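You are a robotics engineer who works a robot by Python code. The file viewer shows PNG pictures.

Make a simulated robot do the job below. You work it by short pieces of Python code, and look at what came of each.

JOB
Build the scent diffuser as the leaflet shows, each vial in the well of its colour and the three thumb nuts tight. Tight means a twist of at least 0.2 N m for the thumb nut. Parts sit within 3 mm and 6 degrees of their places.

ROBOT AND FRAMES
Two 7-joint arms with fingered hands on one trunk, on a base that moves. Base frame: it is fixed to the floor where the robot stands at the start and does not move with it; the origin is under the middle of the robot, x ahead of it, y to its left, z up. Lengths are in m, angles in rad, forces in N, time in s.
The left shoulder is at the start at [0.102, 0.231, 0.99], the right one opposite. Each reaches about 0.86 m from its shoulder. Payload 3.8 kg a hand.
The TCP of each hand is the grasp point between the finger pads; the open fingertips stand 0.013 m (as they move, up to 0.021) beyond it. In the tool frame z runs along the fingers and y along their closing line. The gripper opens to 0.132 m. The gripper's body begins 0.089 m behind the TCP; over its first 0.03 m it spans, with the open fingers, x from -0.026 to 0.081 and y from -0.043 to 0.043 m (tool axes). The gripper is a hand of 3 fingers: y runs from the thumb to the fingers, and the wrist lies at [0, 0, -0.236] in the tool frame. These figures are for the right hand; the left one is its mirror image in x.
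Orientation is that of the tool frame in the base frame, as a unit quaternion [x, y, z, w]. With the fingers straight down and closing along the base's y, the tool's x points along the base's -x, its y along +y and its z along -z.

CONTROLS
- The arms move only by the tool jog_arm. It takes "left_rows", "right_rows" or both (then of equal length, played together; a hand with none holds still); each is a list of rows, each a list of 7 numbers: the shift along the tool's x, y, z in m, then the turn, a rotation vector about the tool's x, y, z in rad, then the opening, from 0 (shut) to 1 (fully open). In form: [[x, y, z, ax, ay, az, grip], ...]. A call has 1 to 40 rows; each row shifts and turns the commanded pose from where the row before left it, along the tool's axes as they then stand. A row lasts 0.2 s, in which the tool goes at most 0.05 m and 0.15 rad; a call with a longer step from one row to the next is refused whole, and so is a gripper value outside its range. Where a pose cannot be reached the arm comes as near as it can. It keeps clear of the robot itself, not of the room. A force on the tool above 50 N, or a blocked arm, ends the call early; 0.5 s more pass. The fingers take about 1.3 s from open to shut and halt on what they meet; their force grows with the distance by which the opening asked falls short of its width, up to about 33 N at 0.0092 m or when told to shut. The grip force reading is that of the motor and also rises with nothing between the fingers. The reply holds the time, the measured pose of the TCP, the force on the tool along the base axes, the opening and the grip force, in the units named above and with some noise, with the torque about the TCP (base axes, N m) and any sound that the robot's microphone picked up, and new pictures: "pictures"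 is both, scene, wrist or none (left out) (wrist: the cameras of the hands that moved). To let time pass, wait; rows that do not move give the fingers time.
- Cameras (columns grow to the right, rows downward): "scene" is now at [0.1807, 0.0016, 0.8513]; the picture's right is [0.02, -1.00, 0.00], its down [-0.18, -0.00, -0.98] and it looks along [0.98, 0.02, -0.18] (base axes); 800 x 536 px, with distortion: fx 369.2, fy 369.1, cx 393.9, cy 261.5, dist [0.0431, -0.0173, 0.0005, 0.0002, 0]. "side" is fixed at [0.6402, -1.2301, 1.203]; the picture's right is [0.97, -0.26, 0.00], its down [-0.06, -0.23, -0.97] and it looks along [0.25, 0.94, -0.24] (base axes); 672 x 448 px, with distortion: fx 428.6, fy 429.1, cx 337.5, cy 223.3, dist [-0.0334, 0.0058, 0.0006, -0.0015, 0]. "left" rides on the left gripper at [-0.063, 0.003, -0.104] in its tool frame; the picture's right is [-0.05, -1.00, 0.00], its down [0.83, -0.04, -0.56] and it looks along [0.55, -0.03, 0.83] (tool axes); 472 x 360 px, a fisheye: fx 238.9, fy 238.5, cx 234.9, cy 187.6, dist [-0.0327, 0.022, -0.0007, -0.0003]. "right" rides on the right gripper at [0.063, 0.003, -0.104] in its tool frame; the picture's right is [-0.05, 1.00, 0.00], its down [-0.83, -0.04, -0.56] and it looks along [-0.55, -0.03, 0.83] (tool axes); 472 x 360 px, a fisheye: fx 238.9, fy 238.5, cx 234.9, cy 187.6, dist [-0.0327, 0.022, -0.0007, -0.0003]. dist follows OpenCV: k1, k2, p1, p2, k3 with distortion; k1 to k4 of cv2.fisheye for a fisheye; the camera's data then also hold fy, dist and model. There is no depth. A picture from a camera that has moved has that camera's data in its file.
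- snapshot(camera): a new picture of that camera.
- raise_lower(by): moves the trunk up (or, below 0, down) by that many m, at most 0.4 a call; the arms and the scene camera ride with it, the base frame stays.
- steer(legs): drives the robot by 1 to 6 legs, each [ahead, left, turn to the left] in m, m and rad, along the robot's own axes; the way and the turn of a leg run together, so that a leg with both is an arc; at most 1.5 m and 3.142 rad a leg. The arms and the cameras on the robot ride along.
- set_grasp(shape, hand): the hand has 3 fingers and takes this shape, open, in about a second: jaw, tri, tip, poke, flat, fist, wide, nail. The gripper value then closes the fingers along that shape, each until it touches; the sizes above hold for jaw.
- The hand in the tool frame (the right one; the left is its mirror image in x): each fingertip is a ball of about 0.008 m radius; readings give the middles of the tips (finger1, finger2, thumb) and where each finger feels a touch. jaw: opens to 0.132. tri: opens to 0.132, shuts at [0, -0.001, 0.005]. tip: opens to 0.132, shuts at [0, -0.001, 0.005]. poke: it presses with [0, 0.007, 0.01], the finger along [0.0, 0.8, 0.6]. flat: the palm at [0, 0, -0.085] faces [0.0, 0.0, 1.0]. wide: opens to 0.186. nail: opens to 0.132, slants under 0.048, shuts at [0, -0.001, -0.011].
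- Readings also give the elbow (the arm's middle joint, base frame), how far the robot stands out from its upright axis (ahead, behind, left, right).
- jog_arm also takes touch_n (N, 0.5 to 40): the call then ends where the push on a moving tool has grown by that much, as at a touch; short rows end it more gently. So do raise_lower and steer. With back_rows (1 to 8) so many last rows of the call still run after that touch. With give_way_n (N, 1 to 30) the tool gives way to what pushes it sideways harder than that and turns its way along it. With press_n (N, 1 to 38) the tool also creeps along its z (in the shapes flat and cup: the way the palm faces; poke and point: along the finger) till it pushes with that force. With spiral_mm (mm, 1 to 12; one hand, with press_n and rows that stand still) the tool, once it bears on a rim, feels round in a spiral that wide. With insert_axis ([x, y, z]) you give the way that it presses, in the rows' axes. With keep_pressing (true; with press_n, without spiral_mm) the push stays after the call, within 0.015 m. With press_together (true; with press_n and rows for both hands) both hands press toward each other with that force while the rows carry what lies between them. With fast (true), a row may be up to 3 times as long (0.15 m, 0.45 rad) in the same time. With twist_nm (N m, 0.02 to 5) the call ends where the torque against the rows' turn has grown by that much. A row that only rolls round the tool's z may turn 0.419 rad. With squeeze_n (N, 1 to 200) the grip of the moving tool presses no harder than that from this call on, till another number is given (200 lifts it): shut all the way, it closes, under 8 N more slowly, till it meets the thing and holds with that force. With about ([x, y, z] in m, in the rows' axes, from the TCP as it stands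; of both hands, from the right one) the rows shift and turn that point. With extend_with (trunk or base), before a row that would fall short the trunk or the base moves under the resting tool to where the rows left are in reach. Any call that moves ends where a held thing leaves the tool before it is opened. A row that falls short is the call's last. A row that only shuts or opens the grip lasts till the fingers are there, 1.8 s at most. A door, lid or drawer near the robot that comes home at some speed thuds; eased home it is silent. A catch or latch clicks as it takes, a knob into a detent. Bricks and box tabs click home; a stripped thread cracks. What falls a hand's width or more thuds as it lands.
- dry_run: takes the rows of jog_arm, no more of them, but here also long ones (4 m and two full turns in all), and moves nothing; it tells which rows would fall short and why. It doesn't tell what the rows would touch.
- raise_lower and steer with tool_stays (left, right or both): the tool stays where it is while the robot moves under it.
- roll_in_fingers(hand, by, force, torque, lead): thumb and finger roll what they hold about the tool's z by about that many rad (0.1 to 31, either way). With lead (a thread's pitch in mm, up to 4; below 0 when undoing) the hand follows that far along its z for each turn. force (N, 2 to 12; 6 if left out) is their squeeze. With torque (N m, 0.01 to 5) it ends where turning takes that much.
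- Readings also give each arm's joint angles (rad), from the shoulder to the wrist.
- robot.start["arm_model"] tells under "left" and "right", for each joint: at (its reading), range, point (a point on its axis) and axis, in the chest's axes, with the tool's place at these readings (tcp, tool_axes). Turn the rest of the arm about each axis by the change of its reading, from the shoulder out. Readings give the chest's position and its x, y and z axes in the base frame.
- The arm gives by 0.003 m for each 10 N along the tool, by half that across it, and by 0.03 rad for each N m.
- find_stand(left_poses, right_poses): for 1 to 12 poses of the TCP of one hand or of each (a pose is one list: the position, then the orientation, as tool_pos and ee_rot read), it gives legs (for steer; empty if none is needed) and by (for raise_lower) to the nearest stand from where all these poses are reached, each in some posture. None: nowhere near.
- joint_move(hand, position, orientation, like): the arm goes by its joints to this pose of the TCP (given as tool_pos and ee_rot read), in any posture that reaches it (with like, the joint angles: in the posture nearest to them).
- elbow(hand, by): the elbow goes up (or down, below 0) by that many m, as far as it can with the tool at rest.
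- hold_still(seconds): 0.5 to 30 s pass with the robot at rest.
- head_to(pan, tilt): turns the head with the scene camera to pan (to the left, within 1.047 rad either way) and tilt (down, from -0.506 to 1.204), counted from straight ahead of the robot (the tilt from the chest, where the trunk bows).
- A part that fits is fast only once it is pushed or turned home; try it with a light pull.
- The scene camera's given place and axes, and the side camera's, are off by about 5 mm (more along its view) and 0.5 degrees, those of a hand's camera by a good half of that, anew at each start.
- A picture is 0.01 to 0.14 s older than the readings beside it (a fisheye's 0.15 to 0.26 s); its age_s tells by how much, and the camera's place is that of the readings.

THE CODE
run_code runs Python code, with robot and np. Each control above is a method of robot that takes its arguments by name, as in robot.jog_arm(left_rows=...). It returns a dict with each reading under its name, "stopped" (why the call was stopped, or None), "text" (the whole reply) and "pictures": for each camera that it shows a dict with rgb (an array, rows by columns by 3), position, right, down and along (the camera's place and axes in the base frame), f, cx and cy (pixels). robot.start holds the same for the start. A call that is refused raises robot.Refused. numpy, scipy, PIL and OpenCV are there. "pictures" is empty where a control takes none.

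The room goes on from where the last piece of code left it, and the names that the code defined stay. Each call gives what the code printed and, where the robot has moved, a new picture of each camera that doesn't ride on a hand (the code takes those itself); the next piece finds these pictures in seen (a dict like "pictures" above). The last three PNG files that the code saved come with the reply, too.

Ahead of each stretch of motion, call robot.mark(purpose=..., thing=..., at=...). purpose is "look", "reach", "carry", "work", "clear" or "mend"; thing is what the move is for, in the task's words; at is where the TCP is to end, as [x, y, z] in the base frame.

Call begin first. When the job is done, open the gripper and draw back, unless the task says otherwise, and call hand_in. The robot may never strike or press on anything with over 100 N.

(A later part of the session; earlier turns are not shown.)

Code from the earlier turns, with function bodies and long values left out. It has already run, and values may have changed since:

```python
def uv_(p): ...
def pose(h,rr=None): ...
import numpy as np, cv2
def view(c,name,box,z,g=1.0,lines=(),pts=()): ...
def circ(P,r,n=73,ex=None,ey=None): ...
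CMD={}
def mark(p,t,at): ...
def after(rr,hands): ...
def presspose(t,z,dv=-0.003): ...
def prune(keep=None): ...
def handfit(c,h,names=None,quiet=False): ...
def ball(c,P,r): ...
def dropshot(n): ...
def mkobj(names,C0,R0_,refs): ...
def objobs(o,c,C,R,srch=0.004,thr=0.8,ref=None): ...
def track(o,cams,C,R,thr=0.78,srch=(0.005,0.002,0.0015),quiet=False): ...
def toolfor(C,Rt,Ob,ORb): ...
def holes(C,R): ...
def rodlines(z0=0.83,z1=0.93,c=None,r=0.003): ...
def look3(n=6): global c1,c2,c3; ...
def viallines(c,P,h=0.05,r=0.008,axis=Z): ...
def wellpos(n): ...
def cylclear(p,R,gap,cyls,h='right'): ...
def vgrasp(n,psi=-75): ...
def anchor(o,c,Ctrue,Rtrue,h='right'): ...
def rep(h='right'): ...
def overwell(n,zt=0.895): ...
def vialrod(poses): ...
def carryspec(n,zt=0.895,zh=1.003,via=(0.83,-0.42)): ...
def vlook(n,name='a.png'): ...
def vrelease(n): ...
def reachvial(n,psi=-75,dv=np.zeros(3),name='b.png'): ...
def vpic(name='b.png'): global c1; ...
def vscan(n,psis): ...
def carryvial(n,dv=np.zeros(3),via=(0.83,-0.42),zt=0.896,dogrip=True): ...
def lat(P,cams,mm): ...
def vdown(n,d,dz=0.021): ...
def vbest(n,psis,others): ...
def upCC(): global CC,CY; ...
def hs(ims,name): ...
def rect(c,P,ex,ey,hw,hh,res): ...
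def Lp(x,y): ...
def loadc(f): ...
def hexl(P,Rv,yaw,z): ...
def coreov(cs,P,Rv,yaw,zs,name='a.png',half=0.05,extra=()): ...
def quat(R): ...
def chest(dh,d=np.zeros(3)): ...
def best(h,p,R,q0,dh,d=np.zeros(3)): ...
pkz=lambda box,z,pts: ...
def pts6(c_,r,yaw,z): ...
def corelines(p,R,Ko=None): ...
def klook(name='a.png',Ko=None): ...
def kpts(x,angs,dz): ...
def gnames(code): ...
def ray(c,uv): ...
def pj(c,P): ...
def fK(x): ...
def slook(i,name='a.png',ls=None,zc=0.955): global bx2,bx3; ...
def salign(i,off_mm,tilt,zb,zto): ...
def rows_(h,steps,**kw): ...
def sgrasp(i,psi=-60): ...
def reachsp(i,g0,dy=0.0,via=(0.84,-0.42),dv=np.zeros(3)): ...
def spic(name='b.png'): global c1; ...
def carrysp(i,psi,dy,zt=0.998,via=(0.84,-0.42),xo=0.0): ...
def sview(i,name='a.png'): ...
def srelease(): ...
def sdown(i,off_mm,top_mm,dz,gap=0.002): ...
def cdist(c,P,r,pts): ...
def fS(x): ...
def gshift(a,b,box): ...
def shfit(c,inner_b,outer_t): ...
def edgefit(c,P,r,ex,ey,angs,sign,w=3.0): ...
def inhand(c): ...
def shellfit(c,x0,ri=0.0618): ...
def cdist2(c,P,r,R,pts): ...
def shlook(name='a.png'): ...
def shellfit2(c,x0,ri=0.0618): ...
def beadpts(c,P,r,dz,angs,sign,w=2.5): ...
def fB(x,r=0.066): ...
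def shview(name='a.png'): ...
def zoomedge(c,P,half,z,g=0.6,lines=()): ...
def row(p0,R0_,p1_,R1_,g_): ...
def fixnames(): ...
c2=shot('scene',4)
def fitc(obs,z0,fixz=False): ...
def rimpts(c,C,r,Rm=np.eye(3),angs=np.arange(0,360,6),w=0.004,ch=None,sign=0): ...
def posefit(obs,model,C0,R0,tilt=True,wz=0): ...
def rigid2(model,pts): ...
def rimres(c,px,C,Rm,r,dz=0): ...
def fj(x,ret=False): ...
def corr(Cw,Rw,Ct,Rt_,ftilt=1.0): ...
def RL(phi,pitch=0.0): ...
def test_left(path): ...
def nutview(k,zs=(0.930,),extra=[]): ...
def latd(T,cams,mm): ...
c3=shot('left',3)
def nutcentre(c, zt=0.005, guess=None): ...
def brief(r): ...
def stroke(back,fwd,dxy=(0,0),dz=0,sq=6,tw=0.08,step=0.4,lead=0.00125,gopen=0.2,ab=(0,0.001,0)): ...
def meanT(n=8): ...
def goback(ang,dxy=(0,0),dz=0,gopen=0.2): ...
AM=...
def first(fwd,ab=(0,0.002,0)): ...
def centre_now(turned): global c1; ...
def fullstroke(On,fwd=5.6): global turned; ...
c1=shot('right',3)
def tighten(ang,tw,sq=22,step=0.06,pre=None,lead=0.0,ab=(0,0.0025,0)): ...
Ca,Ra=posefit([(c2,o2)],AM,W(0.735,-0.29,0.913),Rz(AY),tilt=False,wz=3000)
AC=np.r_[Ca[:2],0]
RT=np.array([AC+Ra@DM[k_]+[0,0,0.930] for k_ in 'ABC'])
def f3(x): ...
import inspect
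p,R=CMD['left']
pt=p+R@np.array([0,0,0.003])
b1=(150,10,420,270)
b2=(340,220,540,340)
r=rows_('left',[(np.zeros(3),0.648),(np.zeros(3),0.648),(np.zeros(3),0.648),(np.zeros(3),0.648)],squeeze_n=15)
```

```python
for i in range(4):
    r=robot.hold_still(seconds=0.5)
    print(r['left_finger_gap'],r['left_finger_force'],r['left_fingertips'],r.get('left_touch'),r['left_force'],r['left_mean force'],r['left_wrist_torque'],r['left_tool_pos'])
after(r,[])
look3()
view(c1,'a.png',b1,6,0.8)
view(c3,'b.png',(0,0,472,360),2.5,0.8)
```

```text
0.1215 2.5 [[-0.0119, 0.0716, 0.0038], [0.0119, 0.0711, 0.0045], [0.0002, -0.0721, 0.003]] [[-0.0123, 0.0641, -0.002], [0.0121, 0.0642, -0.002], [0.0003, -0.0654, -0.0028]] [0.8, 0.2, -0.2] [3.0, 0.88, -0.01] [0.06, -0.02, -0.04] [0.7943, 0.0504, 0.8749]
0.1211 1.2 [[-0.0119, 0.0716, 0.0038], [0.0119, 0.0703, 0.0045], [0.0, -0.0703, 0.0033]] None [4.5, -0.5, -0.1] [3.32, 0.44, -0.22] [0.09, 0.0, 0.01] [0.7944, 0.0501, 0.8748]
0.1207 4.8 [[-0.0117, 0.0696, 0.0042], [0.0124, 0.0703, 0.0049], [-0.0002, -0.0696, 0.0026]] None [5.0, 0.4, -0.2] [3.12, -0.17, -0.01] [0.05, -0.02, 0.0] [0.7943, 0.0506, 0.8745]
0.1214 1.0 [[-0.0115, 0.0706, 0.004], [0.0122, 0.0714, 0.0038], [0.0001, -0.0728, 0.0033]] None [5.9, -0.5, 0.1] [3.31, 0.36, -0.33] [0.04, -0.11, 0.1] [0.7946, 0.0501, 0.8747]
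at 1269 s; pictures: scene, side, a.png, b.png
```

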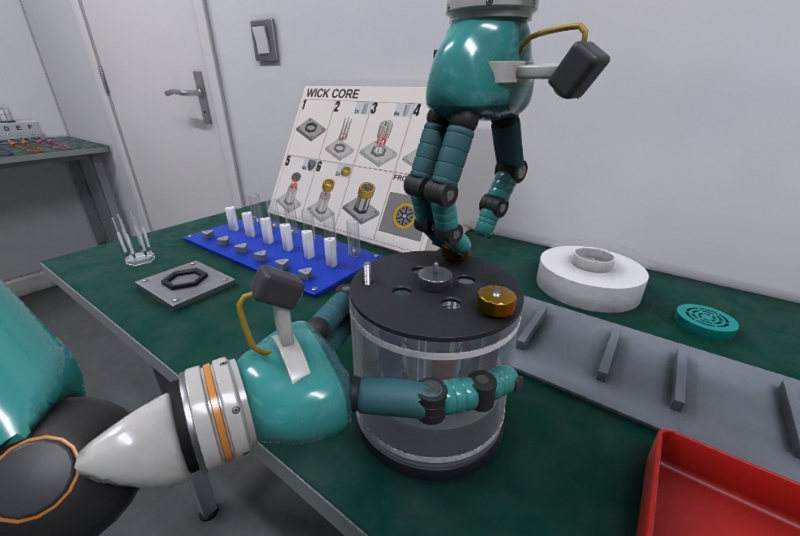

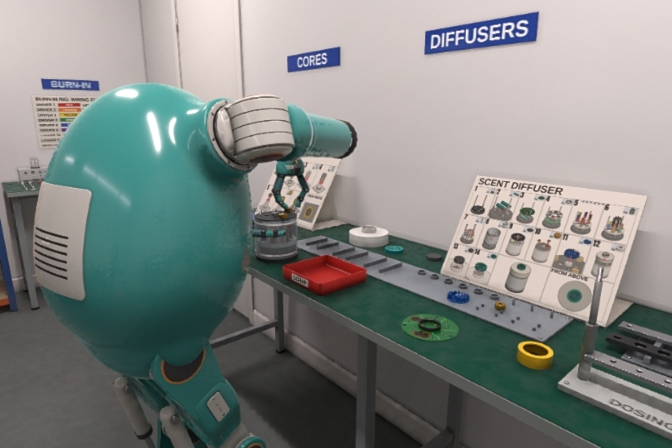

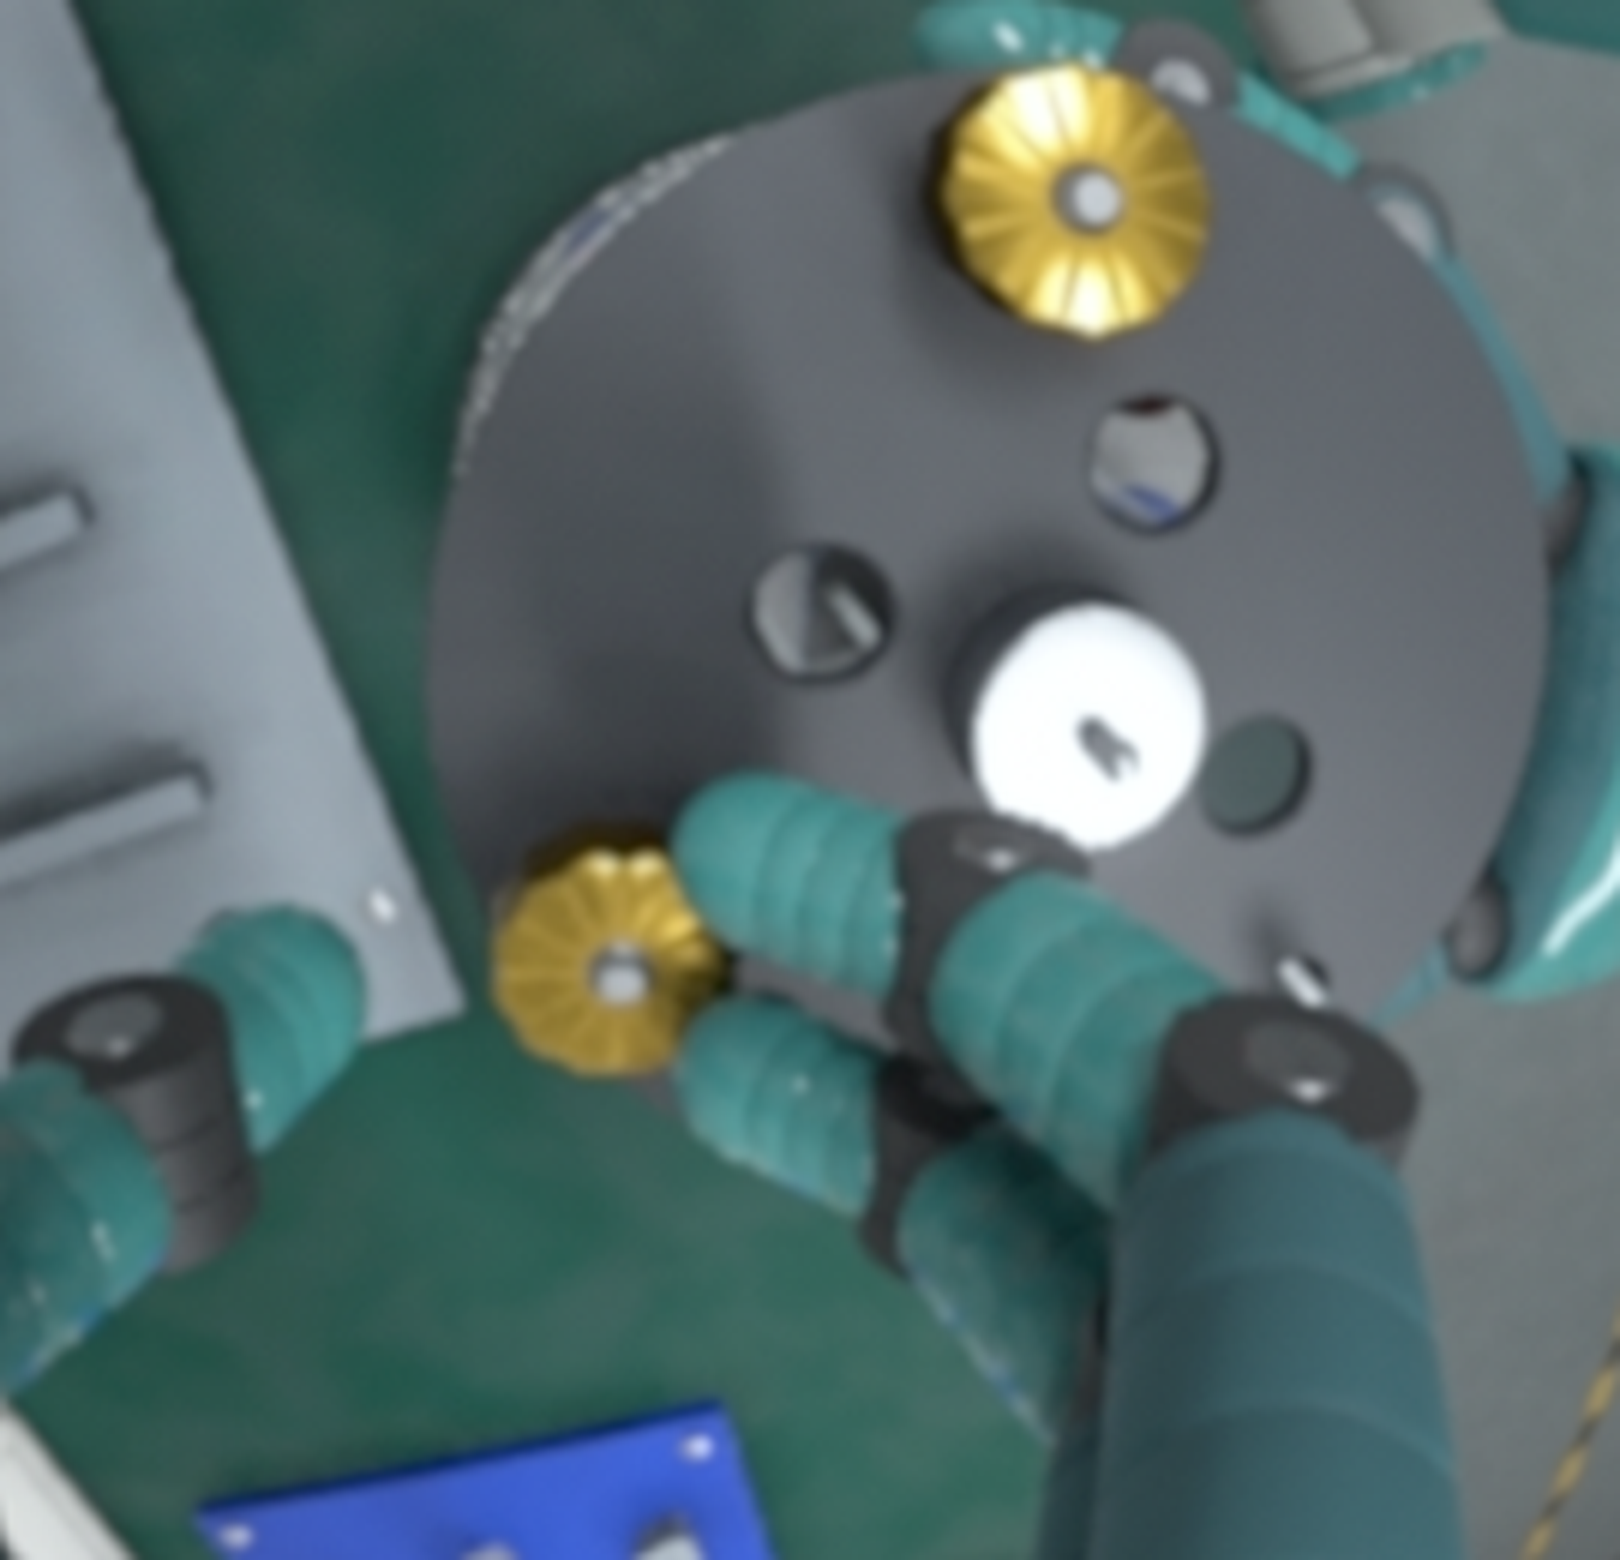

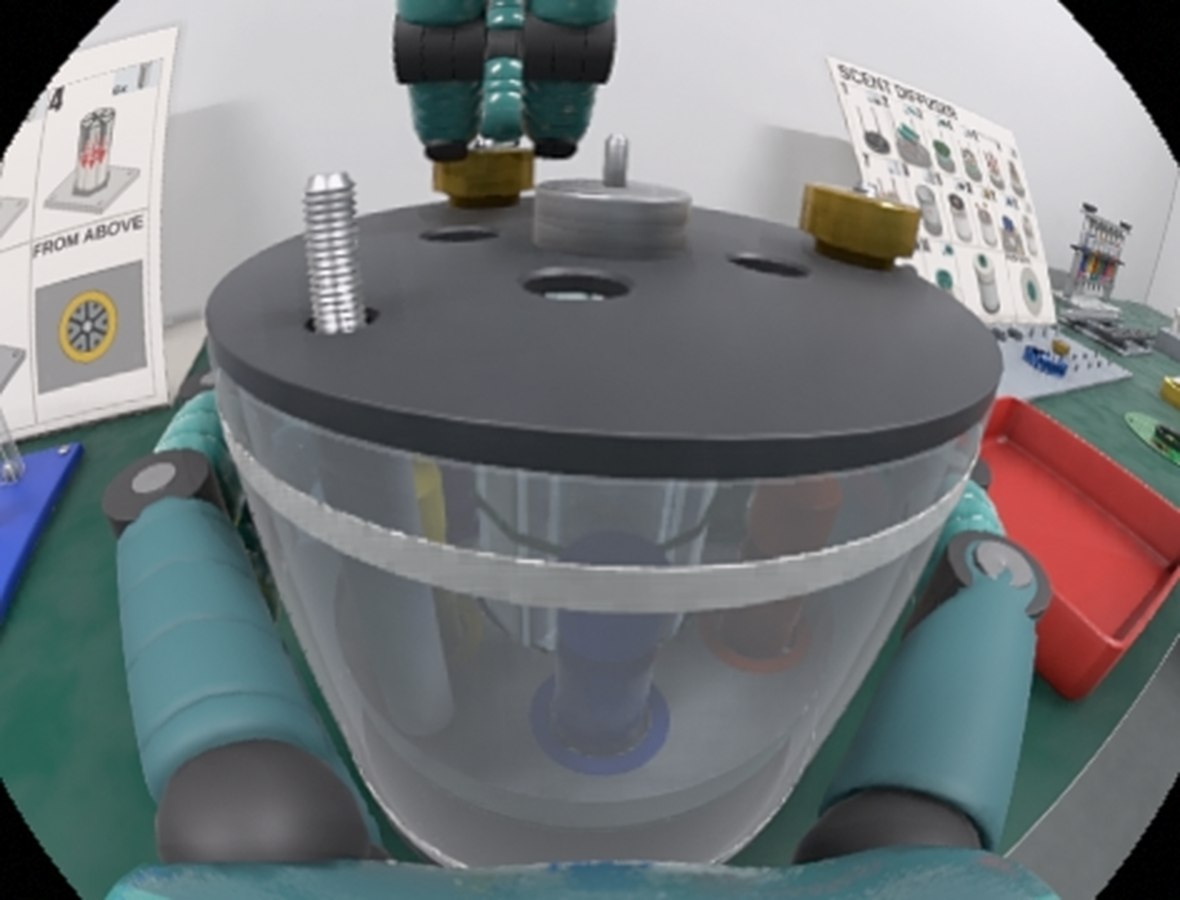

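```python
view(c2,'b.png',b2,8,0.7)
b2b=(330,380,540,490)
view(c2,'c.png',b2b,7,0.5,lines=[circ(np.r_[AC[:2],0.7805],0.066)] if False else [])
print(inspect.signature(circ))
```

```text
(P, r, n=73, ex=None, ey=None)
at 1269 s; pictures: b.png, c.png
```

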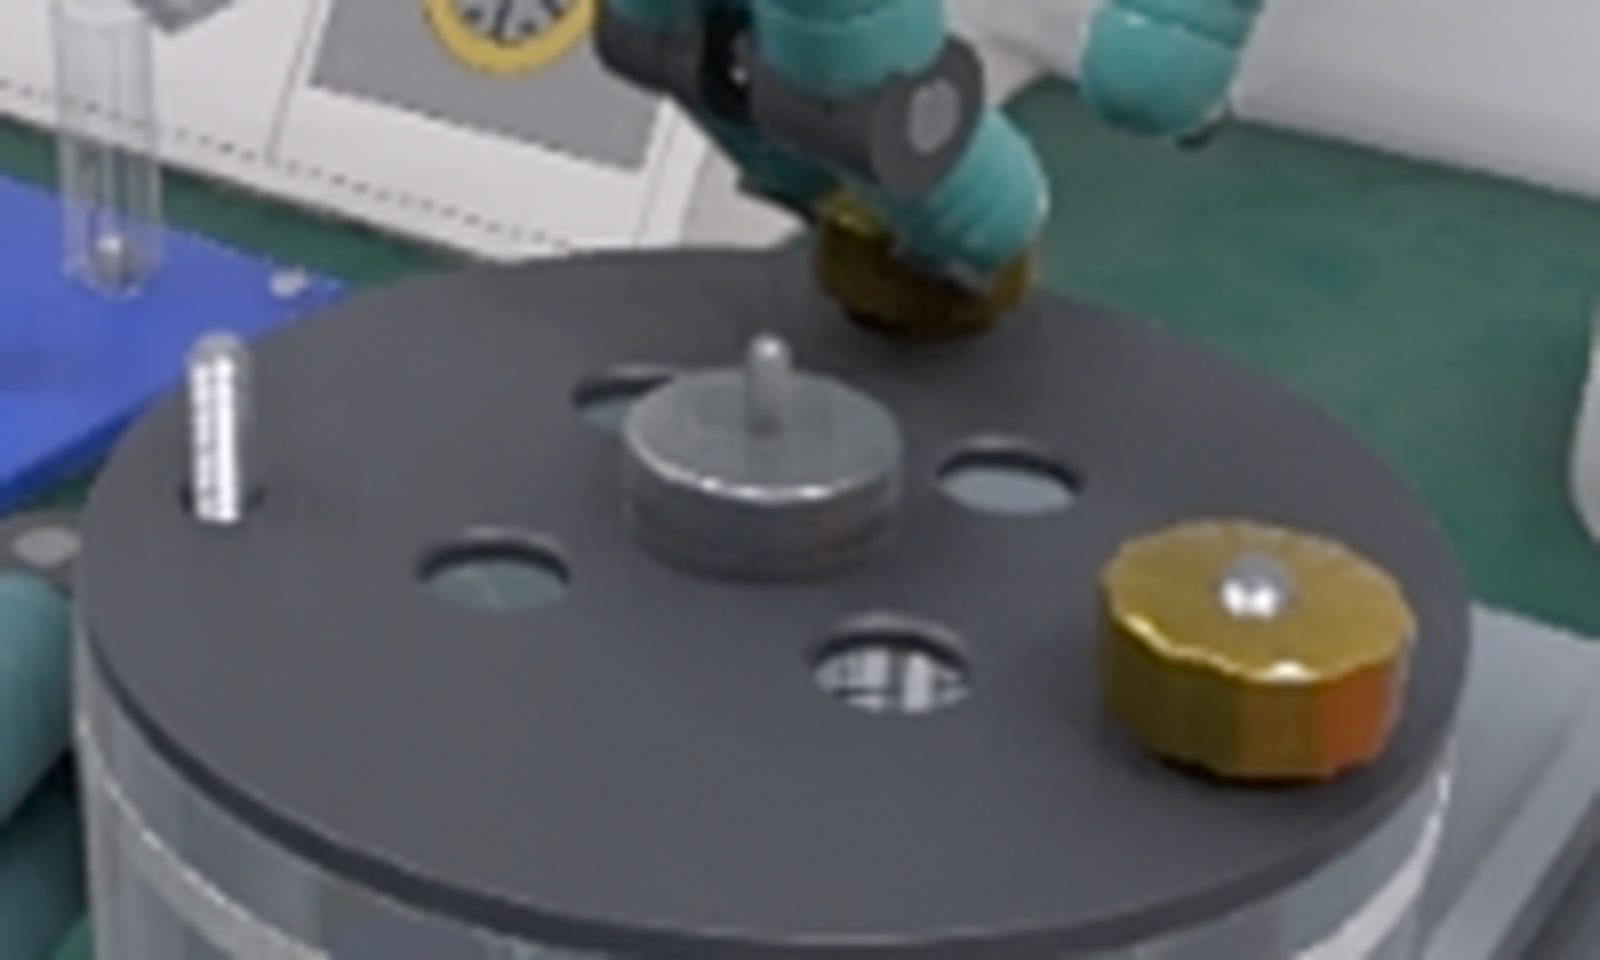

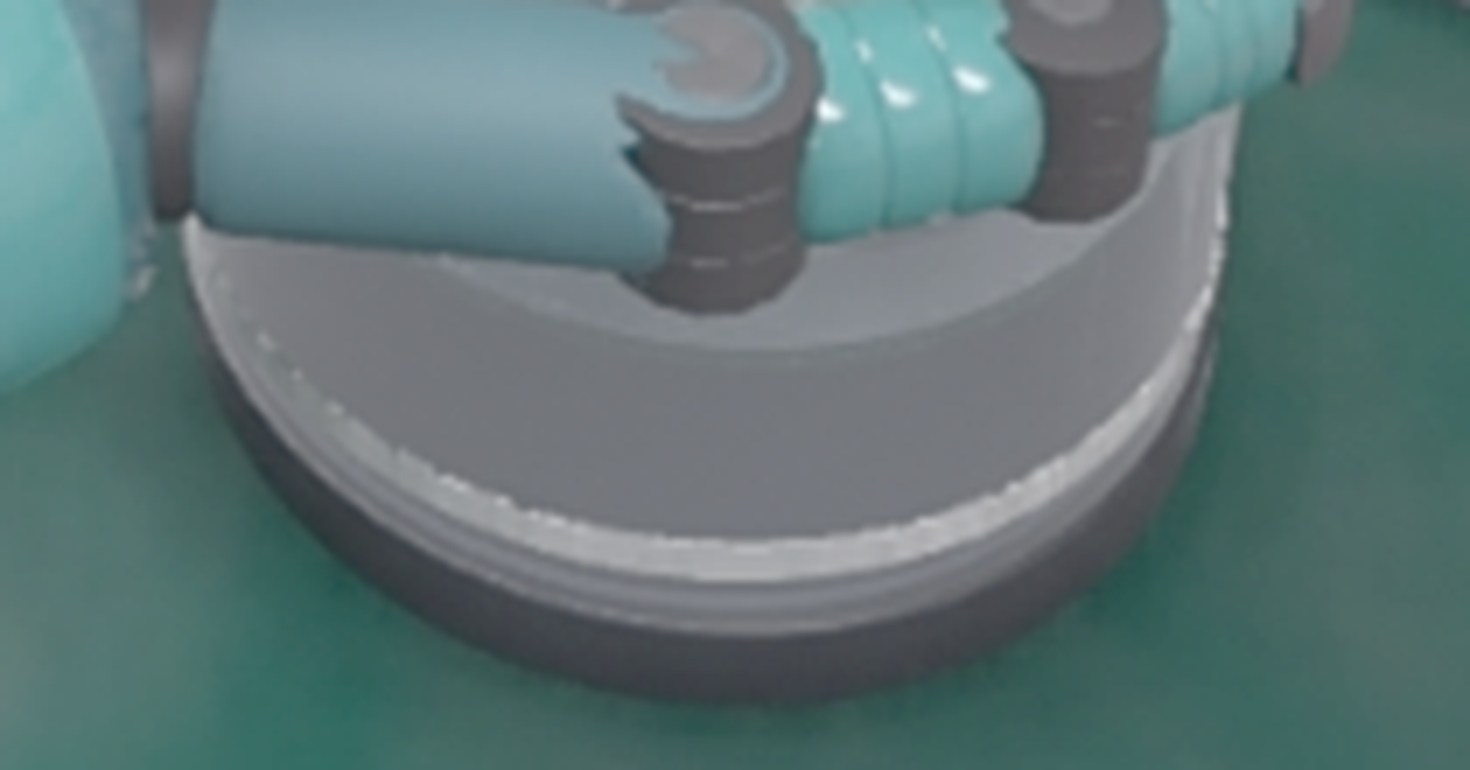

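```python
def pk(box,zoom,d): return {k:tuple(pkz(box,zoom,[v])[0]) for k,v in d.items()}
o2=pk(b2,8,{'A':(219,348),'C':(1256,574),'s':(770,346),'m':(763,430),'v1':(494,570),'v4':(890,664),'v3':(1008,474)})
o1=pk(b1,6,{'B':(620,982),'C':(1096,199),'s':(1120,765),'m':(1089,727),'v3':(822,613),'v4':(1152,464),'v1':(1254,775)})
Cs,Rs=posefit([(c2,o2)],AM,Ca,Ra,tilt=True,wz=0)
Cr,Rr=posefit([(c1,o1)],AM,Ca,Ra,tilt=True,wz=0)
Cs,Rs=posefit([(c2,o2)],AM,Ca,Ra,tilt=False,wz=0)
Cr,Rr=posefit([(c1,o1)],AM,Ca,Ra,tilt=False,wz=0)
pl,Rl=pose('left'); print('centre in left tool',(Rl.T@(Cs-pl)).round(4))
```

```text
C [ 0.7384 -0.2904  0.9124] rot deg (u,v,z) [ 0.36 -1.24 11.17] res [ 0.  -0.3 -0.1 -0.2 -0.2 -0.4  0.1 -0.   0.4  0.4 -0.1  0.5 -0.1  0. ]
C [ 0.7355 -0.2916  0.9119] rot deg (u,v,z) [-0.21  0.57 11.46] res [ 0.6 -0.3 -0.2 -0.4  0.2  0.4 -0.2  0.6 -0.3 -0.3  0.1 -0.1 -0.3  0.1]
C [ 0.7379 -0.2906  0.9124] rot deg (u,v,z) [ 0.    0.   11.04] res [ 0.  -0.5  0.  -0.8 -0.2 -0.3  0.1  0.2  0.3  0.3 -0.1  0.4 -0.1  0.8]
C [ 0.7355 -0.2915  0.9119] rot deg (u,v,z) [ 0.   0.  11.3] res [ 0.6 -0.1 -0.  -0.4  0.4  0.2 -0.2  0.5 -0.3 -0.3 -0.1 -0.1 -0.5  0.2]
centre in left tool [-0.0377  0.0014 -0.0029]
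at 1269 s; pictures: none, as the robot has not moved
```

```python
mark('work','diffuser shell (steady it)',pose('left')[0])
r=rows_('left',[(np.zeros(3),0.59)]*4,squeeze_n=14)
print(r['left_finger_gap'],r['left_finger_force'],r['left_fingertips'],r.get('left_touch'),r['left_force'],r['left_mean force'],r['left_wrist_torque'],r['left_tool_pos'])
for i in range(2):
    r=robot.hold_still(seconds=0.5)
    print(r['left_finger_gap'],r['left_finger_force'],r['left_fingertips'],r.get('left_touch'),r['left_force'],r['left_mean force'],r['left_wrist_torque'],r['left_tool_pos'])
after(r,[])
look3()
view(c1,'a.png',b1,6,0.8)
view(c2,'b.png',b2,8,0.7)
view(c3,'c.png',(0,0,472,360),2.5,0.8)
```

```text
* left_touch : [[-0.012, 0.0639, 0.0046], [0.0117, 0.0639, 0.0047], [0.0005, -0.0654, -0.0049]]
left uv [ 0.738  -0.2913  0.8737] err mm [ 1.8  0.7 -1.3] mrad [-2. -1. -4.] gap 0.1193 gf 13.8 F [-2.7  0.5 -0.6] T [ 0.01 -0.03 -0.05] q [1.126, 1.031, -1.913, 2.068, 1.899, 1.126, 0.745]
0.1193 13.8 [[-0.0123, 0.0668, 0.0048], [0.0121, 0.0668, 0.0047], [0.0005, -0.0689, 0.004]] [[-0.012, 0.0639, 0.0046], [0.0117, 0.0639, 0.0047], [0.0005, -0.0654, -0.0049]] [-2.6, -0.7, -0.6] [0.91, -0.16, -0.01] [0.02, -0.02, -0.05] [0.7918, 0.0508, 0.8737]
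0.1193 14.3 [[-0.0123, 0.0668, 0.0048], [0.0121, 0.0668, 0.0047], [0.0005, -0.0695, 0.003]] None [0.2, -0.2, 0.8] [-1.41, -0.73, 0.23] [-0.01, 0.0, -0.03] [0.7921, 0.0506, 0.8738]
0.1193 13.8 [[-0.0123, 0.0668, 0.0048], [0.0121, 0.0668, 0.0047], [0.0005, -0.0695, 0.003]] [[-0.0121, 0.0642, 0.0048], [0.0121, 0.0636, 0.0037], [-0.0003, -0.0647, -0.0059]] [-2.5, -0.4, 0.0] [-1.17, -1.08, 0.18] [0.02, -0.01, 0.0] [0.7921, 0.0506, 0.8738]
  * left_touch : [[-0.0121, 0.0642, 0.0048], [0.0121, 0.0636, 0.0037], [-0.0003, -0.0647, -0.0059]]
at 1271 s; pictures: scene, side, a.png, b.png, c.png
```

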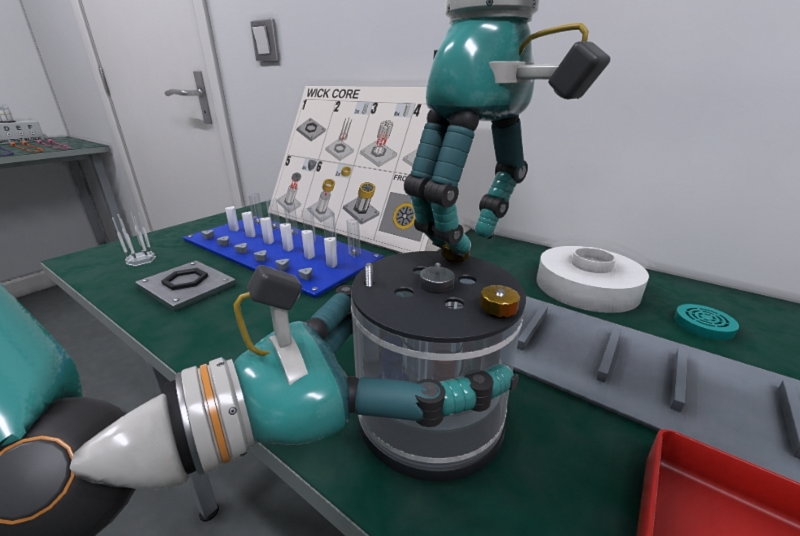

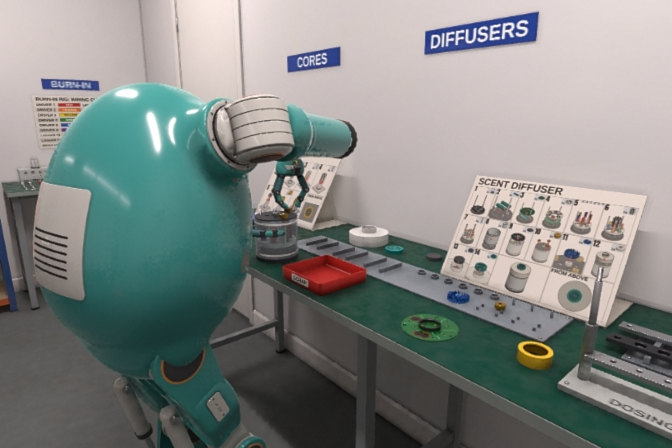

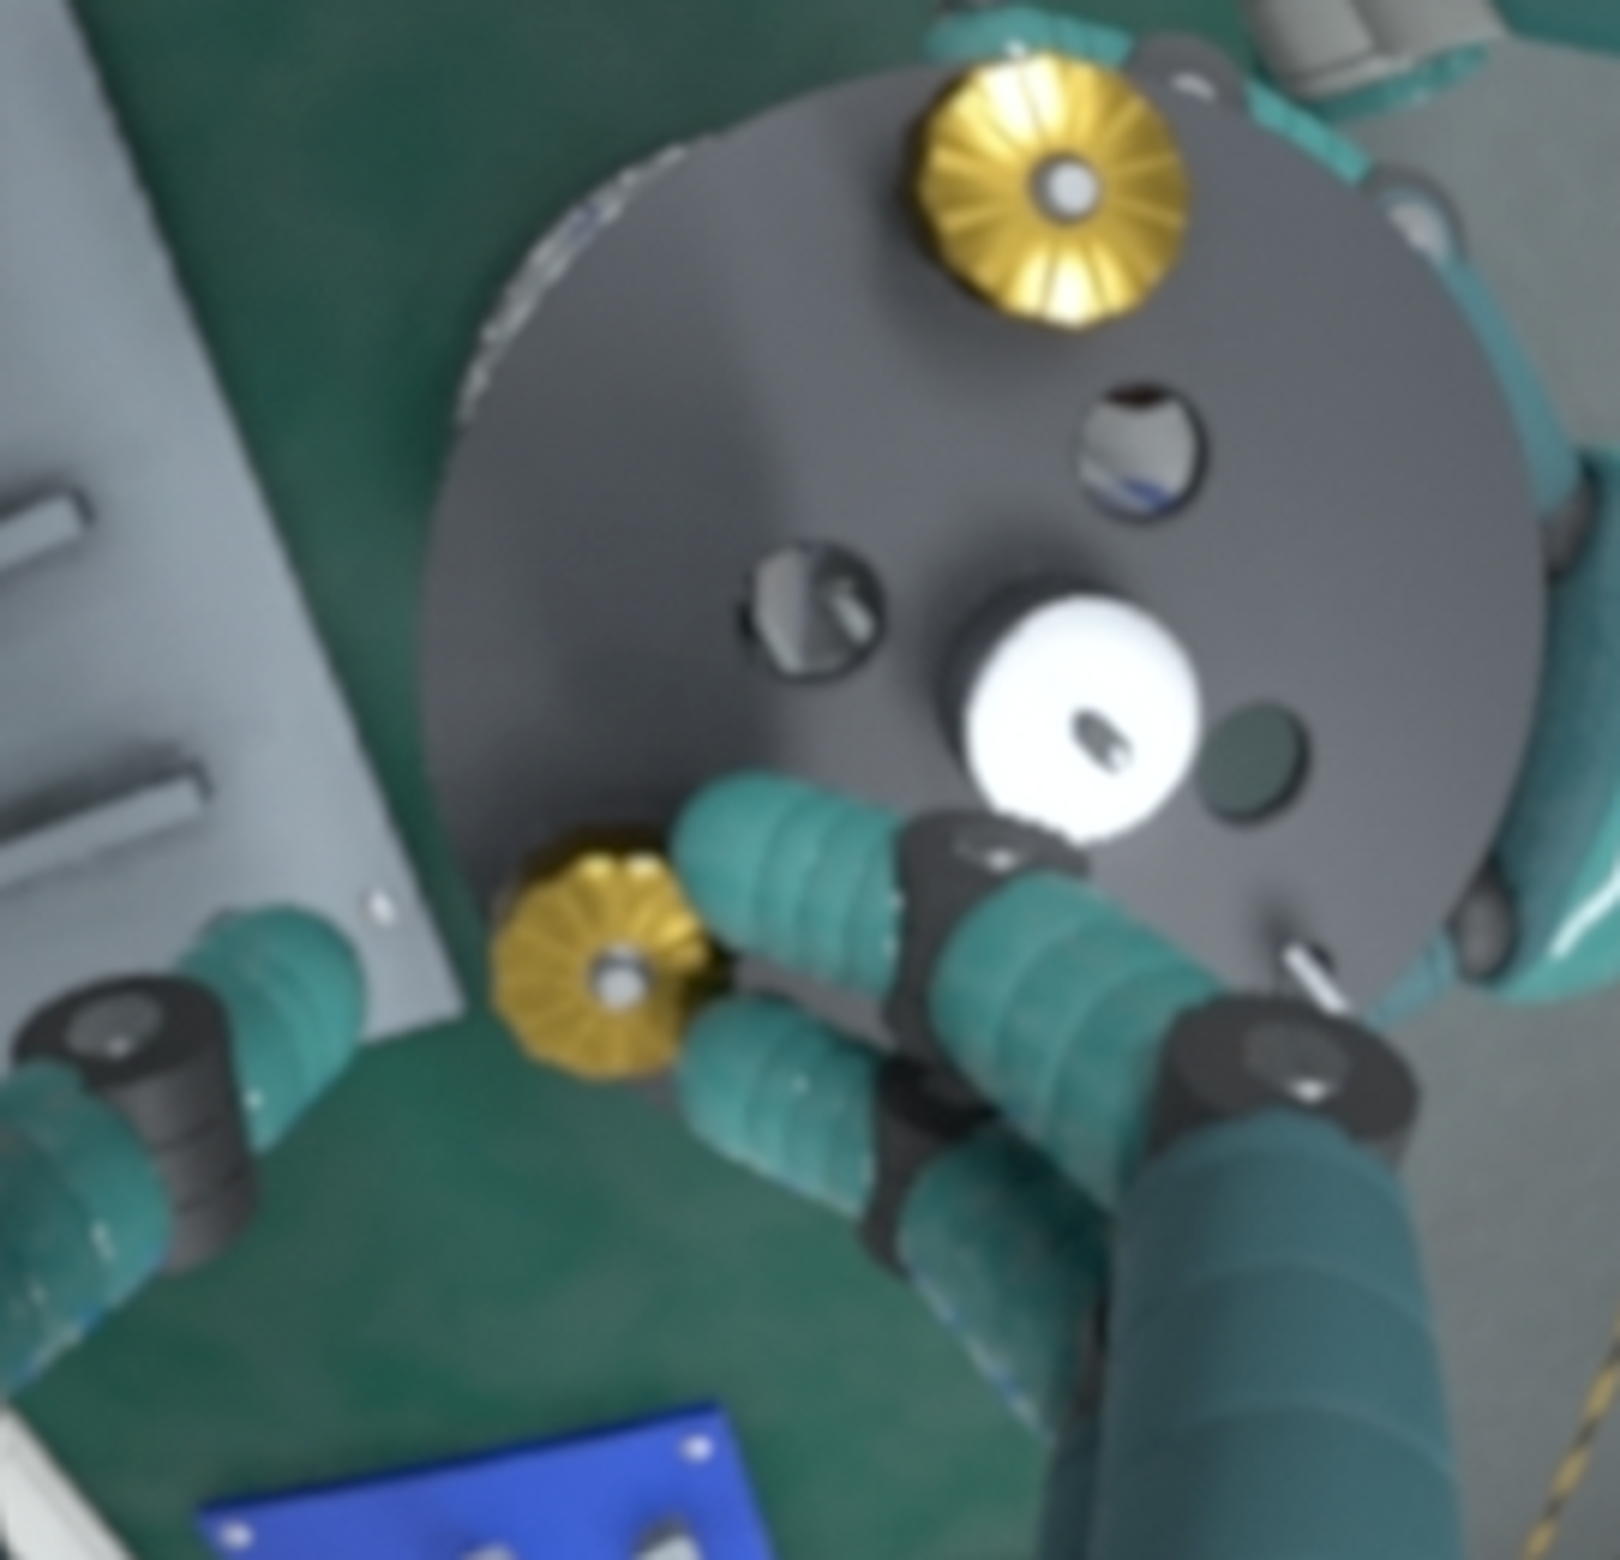

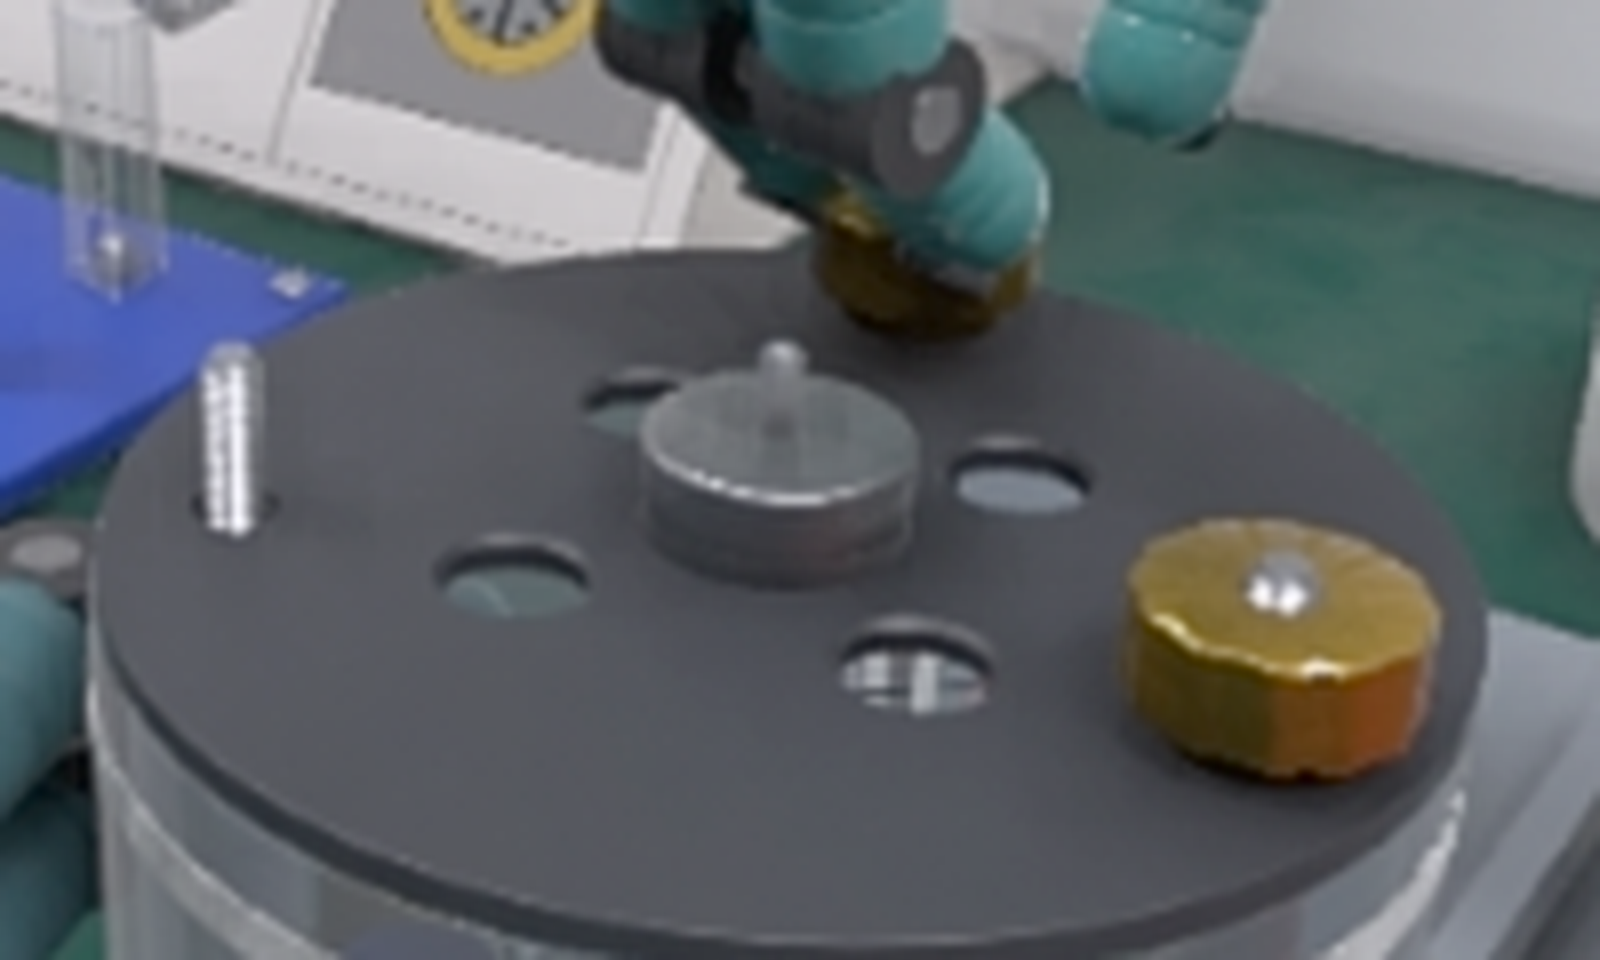

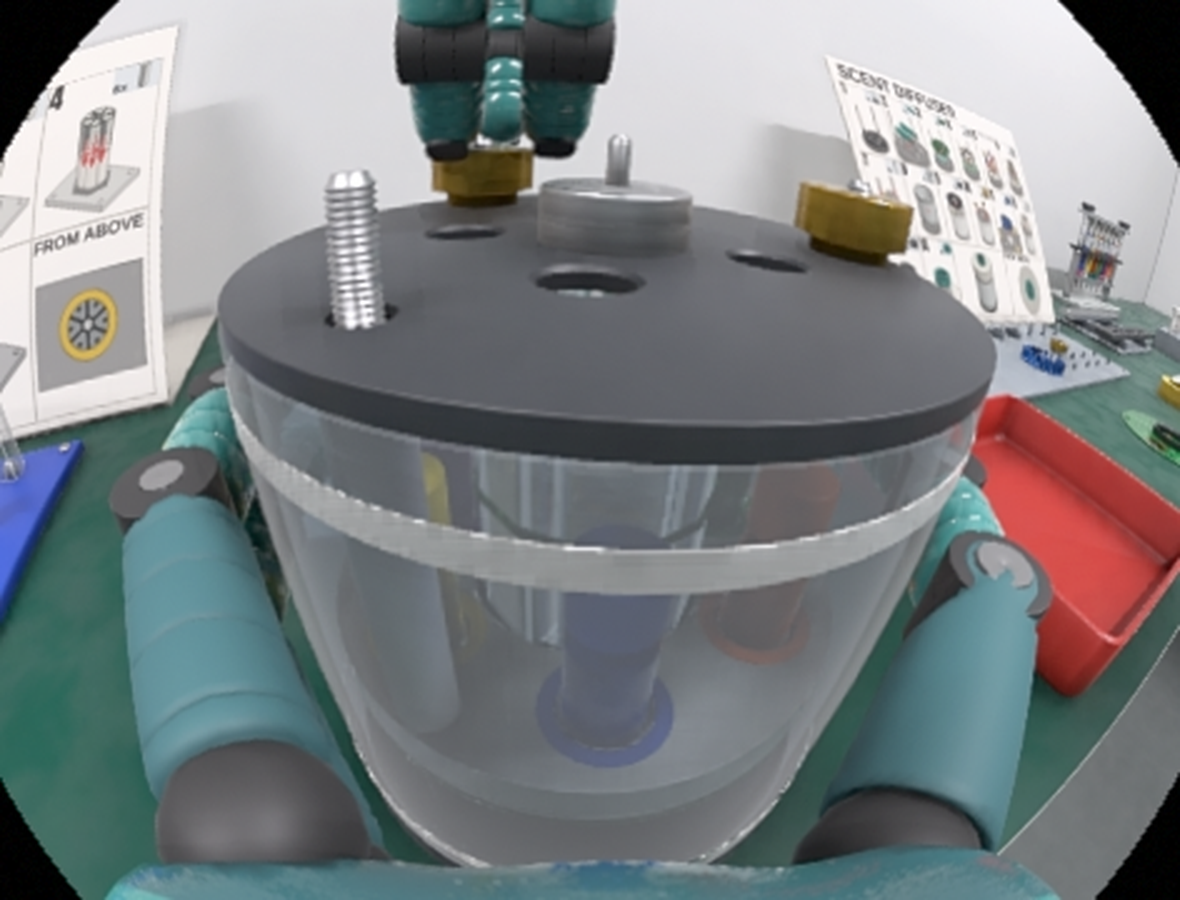

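```python
o1=pk(b1,6,{'B':(620,986),'C':(1071,188),'s':(1113,757),'m':(1083,718),'v3':(815,611),'v4':(1142,452),'v1':(1253,765)})
o2=pk(b2,8,{'A':(233,356),'C':(1281,573),'s':(786,352),'m':(779,438),'v1':(513,576),'v4':(914,666),'v3':(1019,475)})
Cs,Rs=posefit([(c2,o2)],AM,Ca,Ra,tilt=False)
Cr,Rr=posefit([(c1,o1)],AM,Ca,Ra,tilt=True)
Cr,Rr=posefit([(c1,o1)],AM,Ca,Ra,tilt=False)
p,R=pose('right')
for nm,(C_,R_) in {'scene':(Cs,Rs),'hand':(Cr,Rr)}.items():
    nt=C_+R_@np.array([0.052,0,0.0135])
    print(nm,'nut top in tool',(R.T@(nt-p)).round(4),'deck z in tool',(p[2]-C_[2]).round(4),'motor in tool',(R.T@(C_-p)).round(4))
print(uv_(p),uv_(CMD['right'][0]),R[:,2])
print('px of wanted', pj(c1,p+R@np.array([0,0.002,0.003])),pj(c1,p+R@np.array([0,0.002,-0.001])),pj(c1,p+R@np.array([0,0.002,-0.0045])))
```

```text
C [ 0.7387 -0.2917  0.9119] rot deg (u,v,z) [ 0.    0.   12.37] res [ 0.2 -0.2  0.  -0.7 -0.2 -0.5  0.1 -0.3  0.3  0.5 -0.3  0.5 -0.1  0.9]
C [ 0.7356 -0.2927  0.9119] rot deg (u,v,z) [ 0.19  0.75 13.02] res [ 0.4 -0.5 -0.1 -0.3  0.4  0.2 -0.1  0.8 -0.5 -0.2 -0.1  0.1 -0.1 -0.1]
C [ 0.7357 -0.2927  0.9118] rot deg (u,v,z) [ 0.    0.   12.88] res [ 0.5 -0.2  0.3 -0.4  0.6  0.1 -0.1  0.7 -0.6 -0.2 -0.3  0.1 -0.5 -0.3]
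scene nut top in tool [-0.0056  0.0081  0.0147] deck z in tool 0.0282 motor in tool [0.0181 0.0545 0.0279]
hand nut top in tool [-0.0042  0.011   0.0147] deck z in tool 0.0283 motor in tool [0.0199 0.0572 0.028 ]
[ 0.7959 -0.288   0.9401] [ 0.7952 -0.2875  0.94  ] [ 0.0023  0.0059 -1.    ]
px of wanted [[237.6777 175.4116]] [[237.7593 179.2924]] [[237.8339 182.8659]]
at 1271 s; pictures: none, as the robot has not moved
```

```python
p,R=CMD['right']
d1=R@np.array([-0.0042,0.009,0]); d1[2]=0
mark('reach','second thumb nut',p+d1+[0,0,-0.0102])
r=rows_('right',[(d1*0.6+[0,0,-0.001],0.2),(d1*0.4+[0,0,-0.003],0.2),(np.array([0,0,-0.004]),0.2),(np.array([0,0,-0.0022]),0.2),(np.zeros(3),0.2),(np.zeros(3),0.2)],touch_n=3)
brief(r)
look3()
p,R=pose('right')
view(c1,'a.png',b1,6,0.8,pts=[p+R@np.array([0,0.002,0.0])])
b3=(150,20,260,110)
view(c3,'b.png',b3,12,0.7)
view(c2,'c.png',(410,200,510,280),13,0.6)
```

```text
right uv [ 0.788  -0.2818  0.9307] err mm [ 0.4 -0.7  0.9] mrad [ 4. -5.  6.] gap 0.0266 gf 0.0 F [ 1.2 -0.1 -0.4] T [ 0.01  0.02 -0.02] q [1.66, 0.243, -1.134, 1.155, 1.391, -1.648, -1.389]
stopped: None | T [0.0, 0.02, -0.02] F [1.1, 0.4, -0.4] z 0.9307 q7 -1.389 gap 0.0266 gf 0.0 | left F [2.1, -0.3, 1.2] T [0.03, -0.01, 0.04] []
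at 1272 s; pictures: scene, side, a.png, b.png, c.png
```

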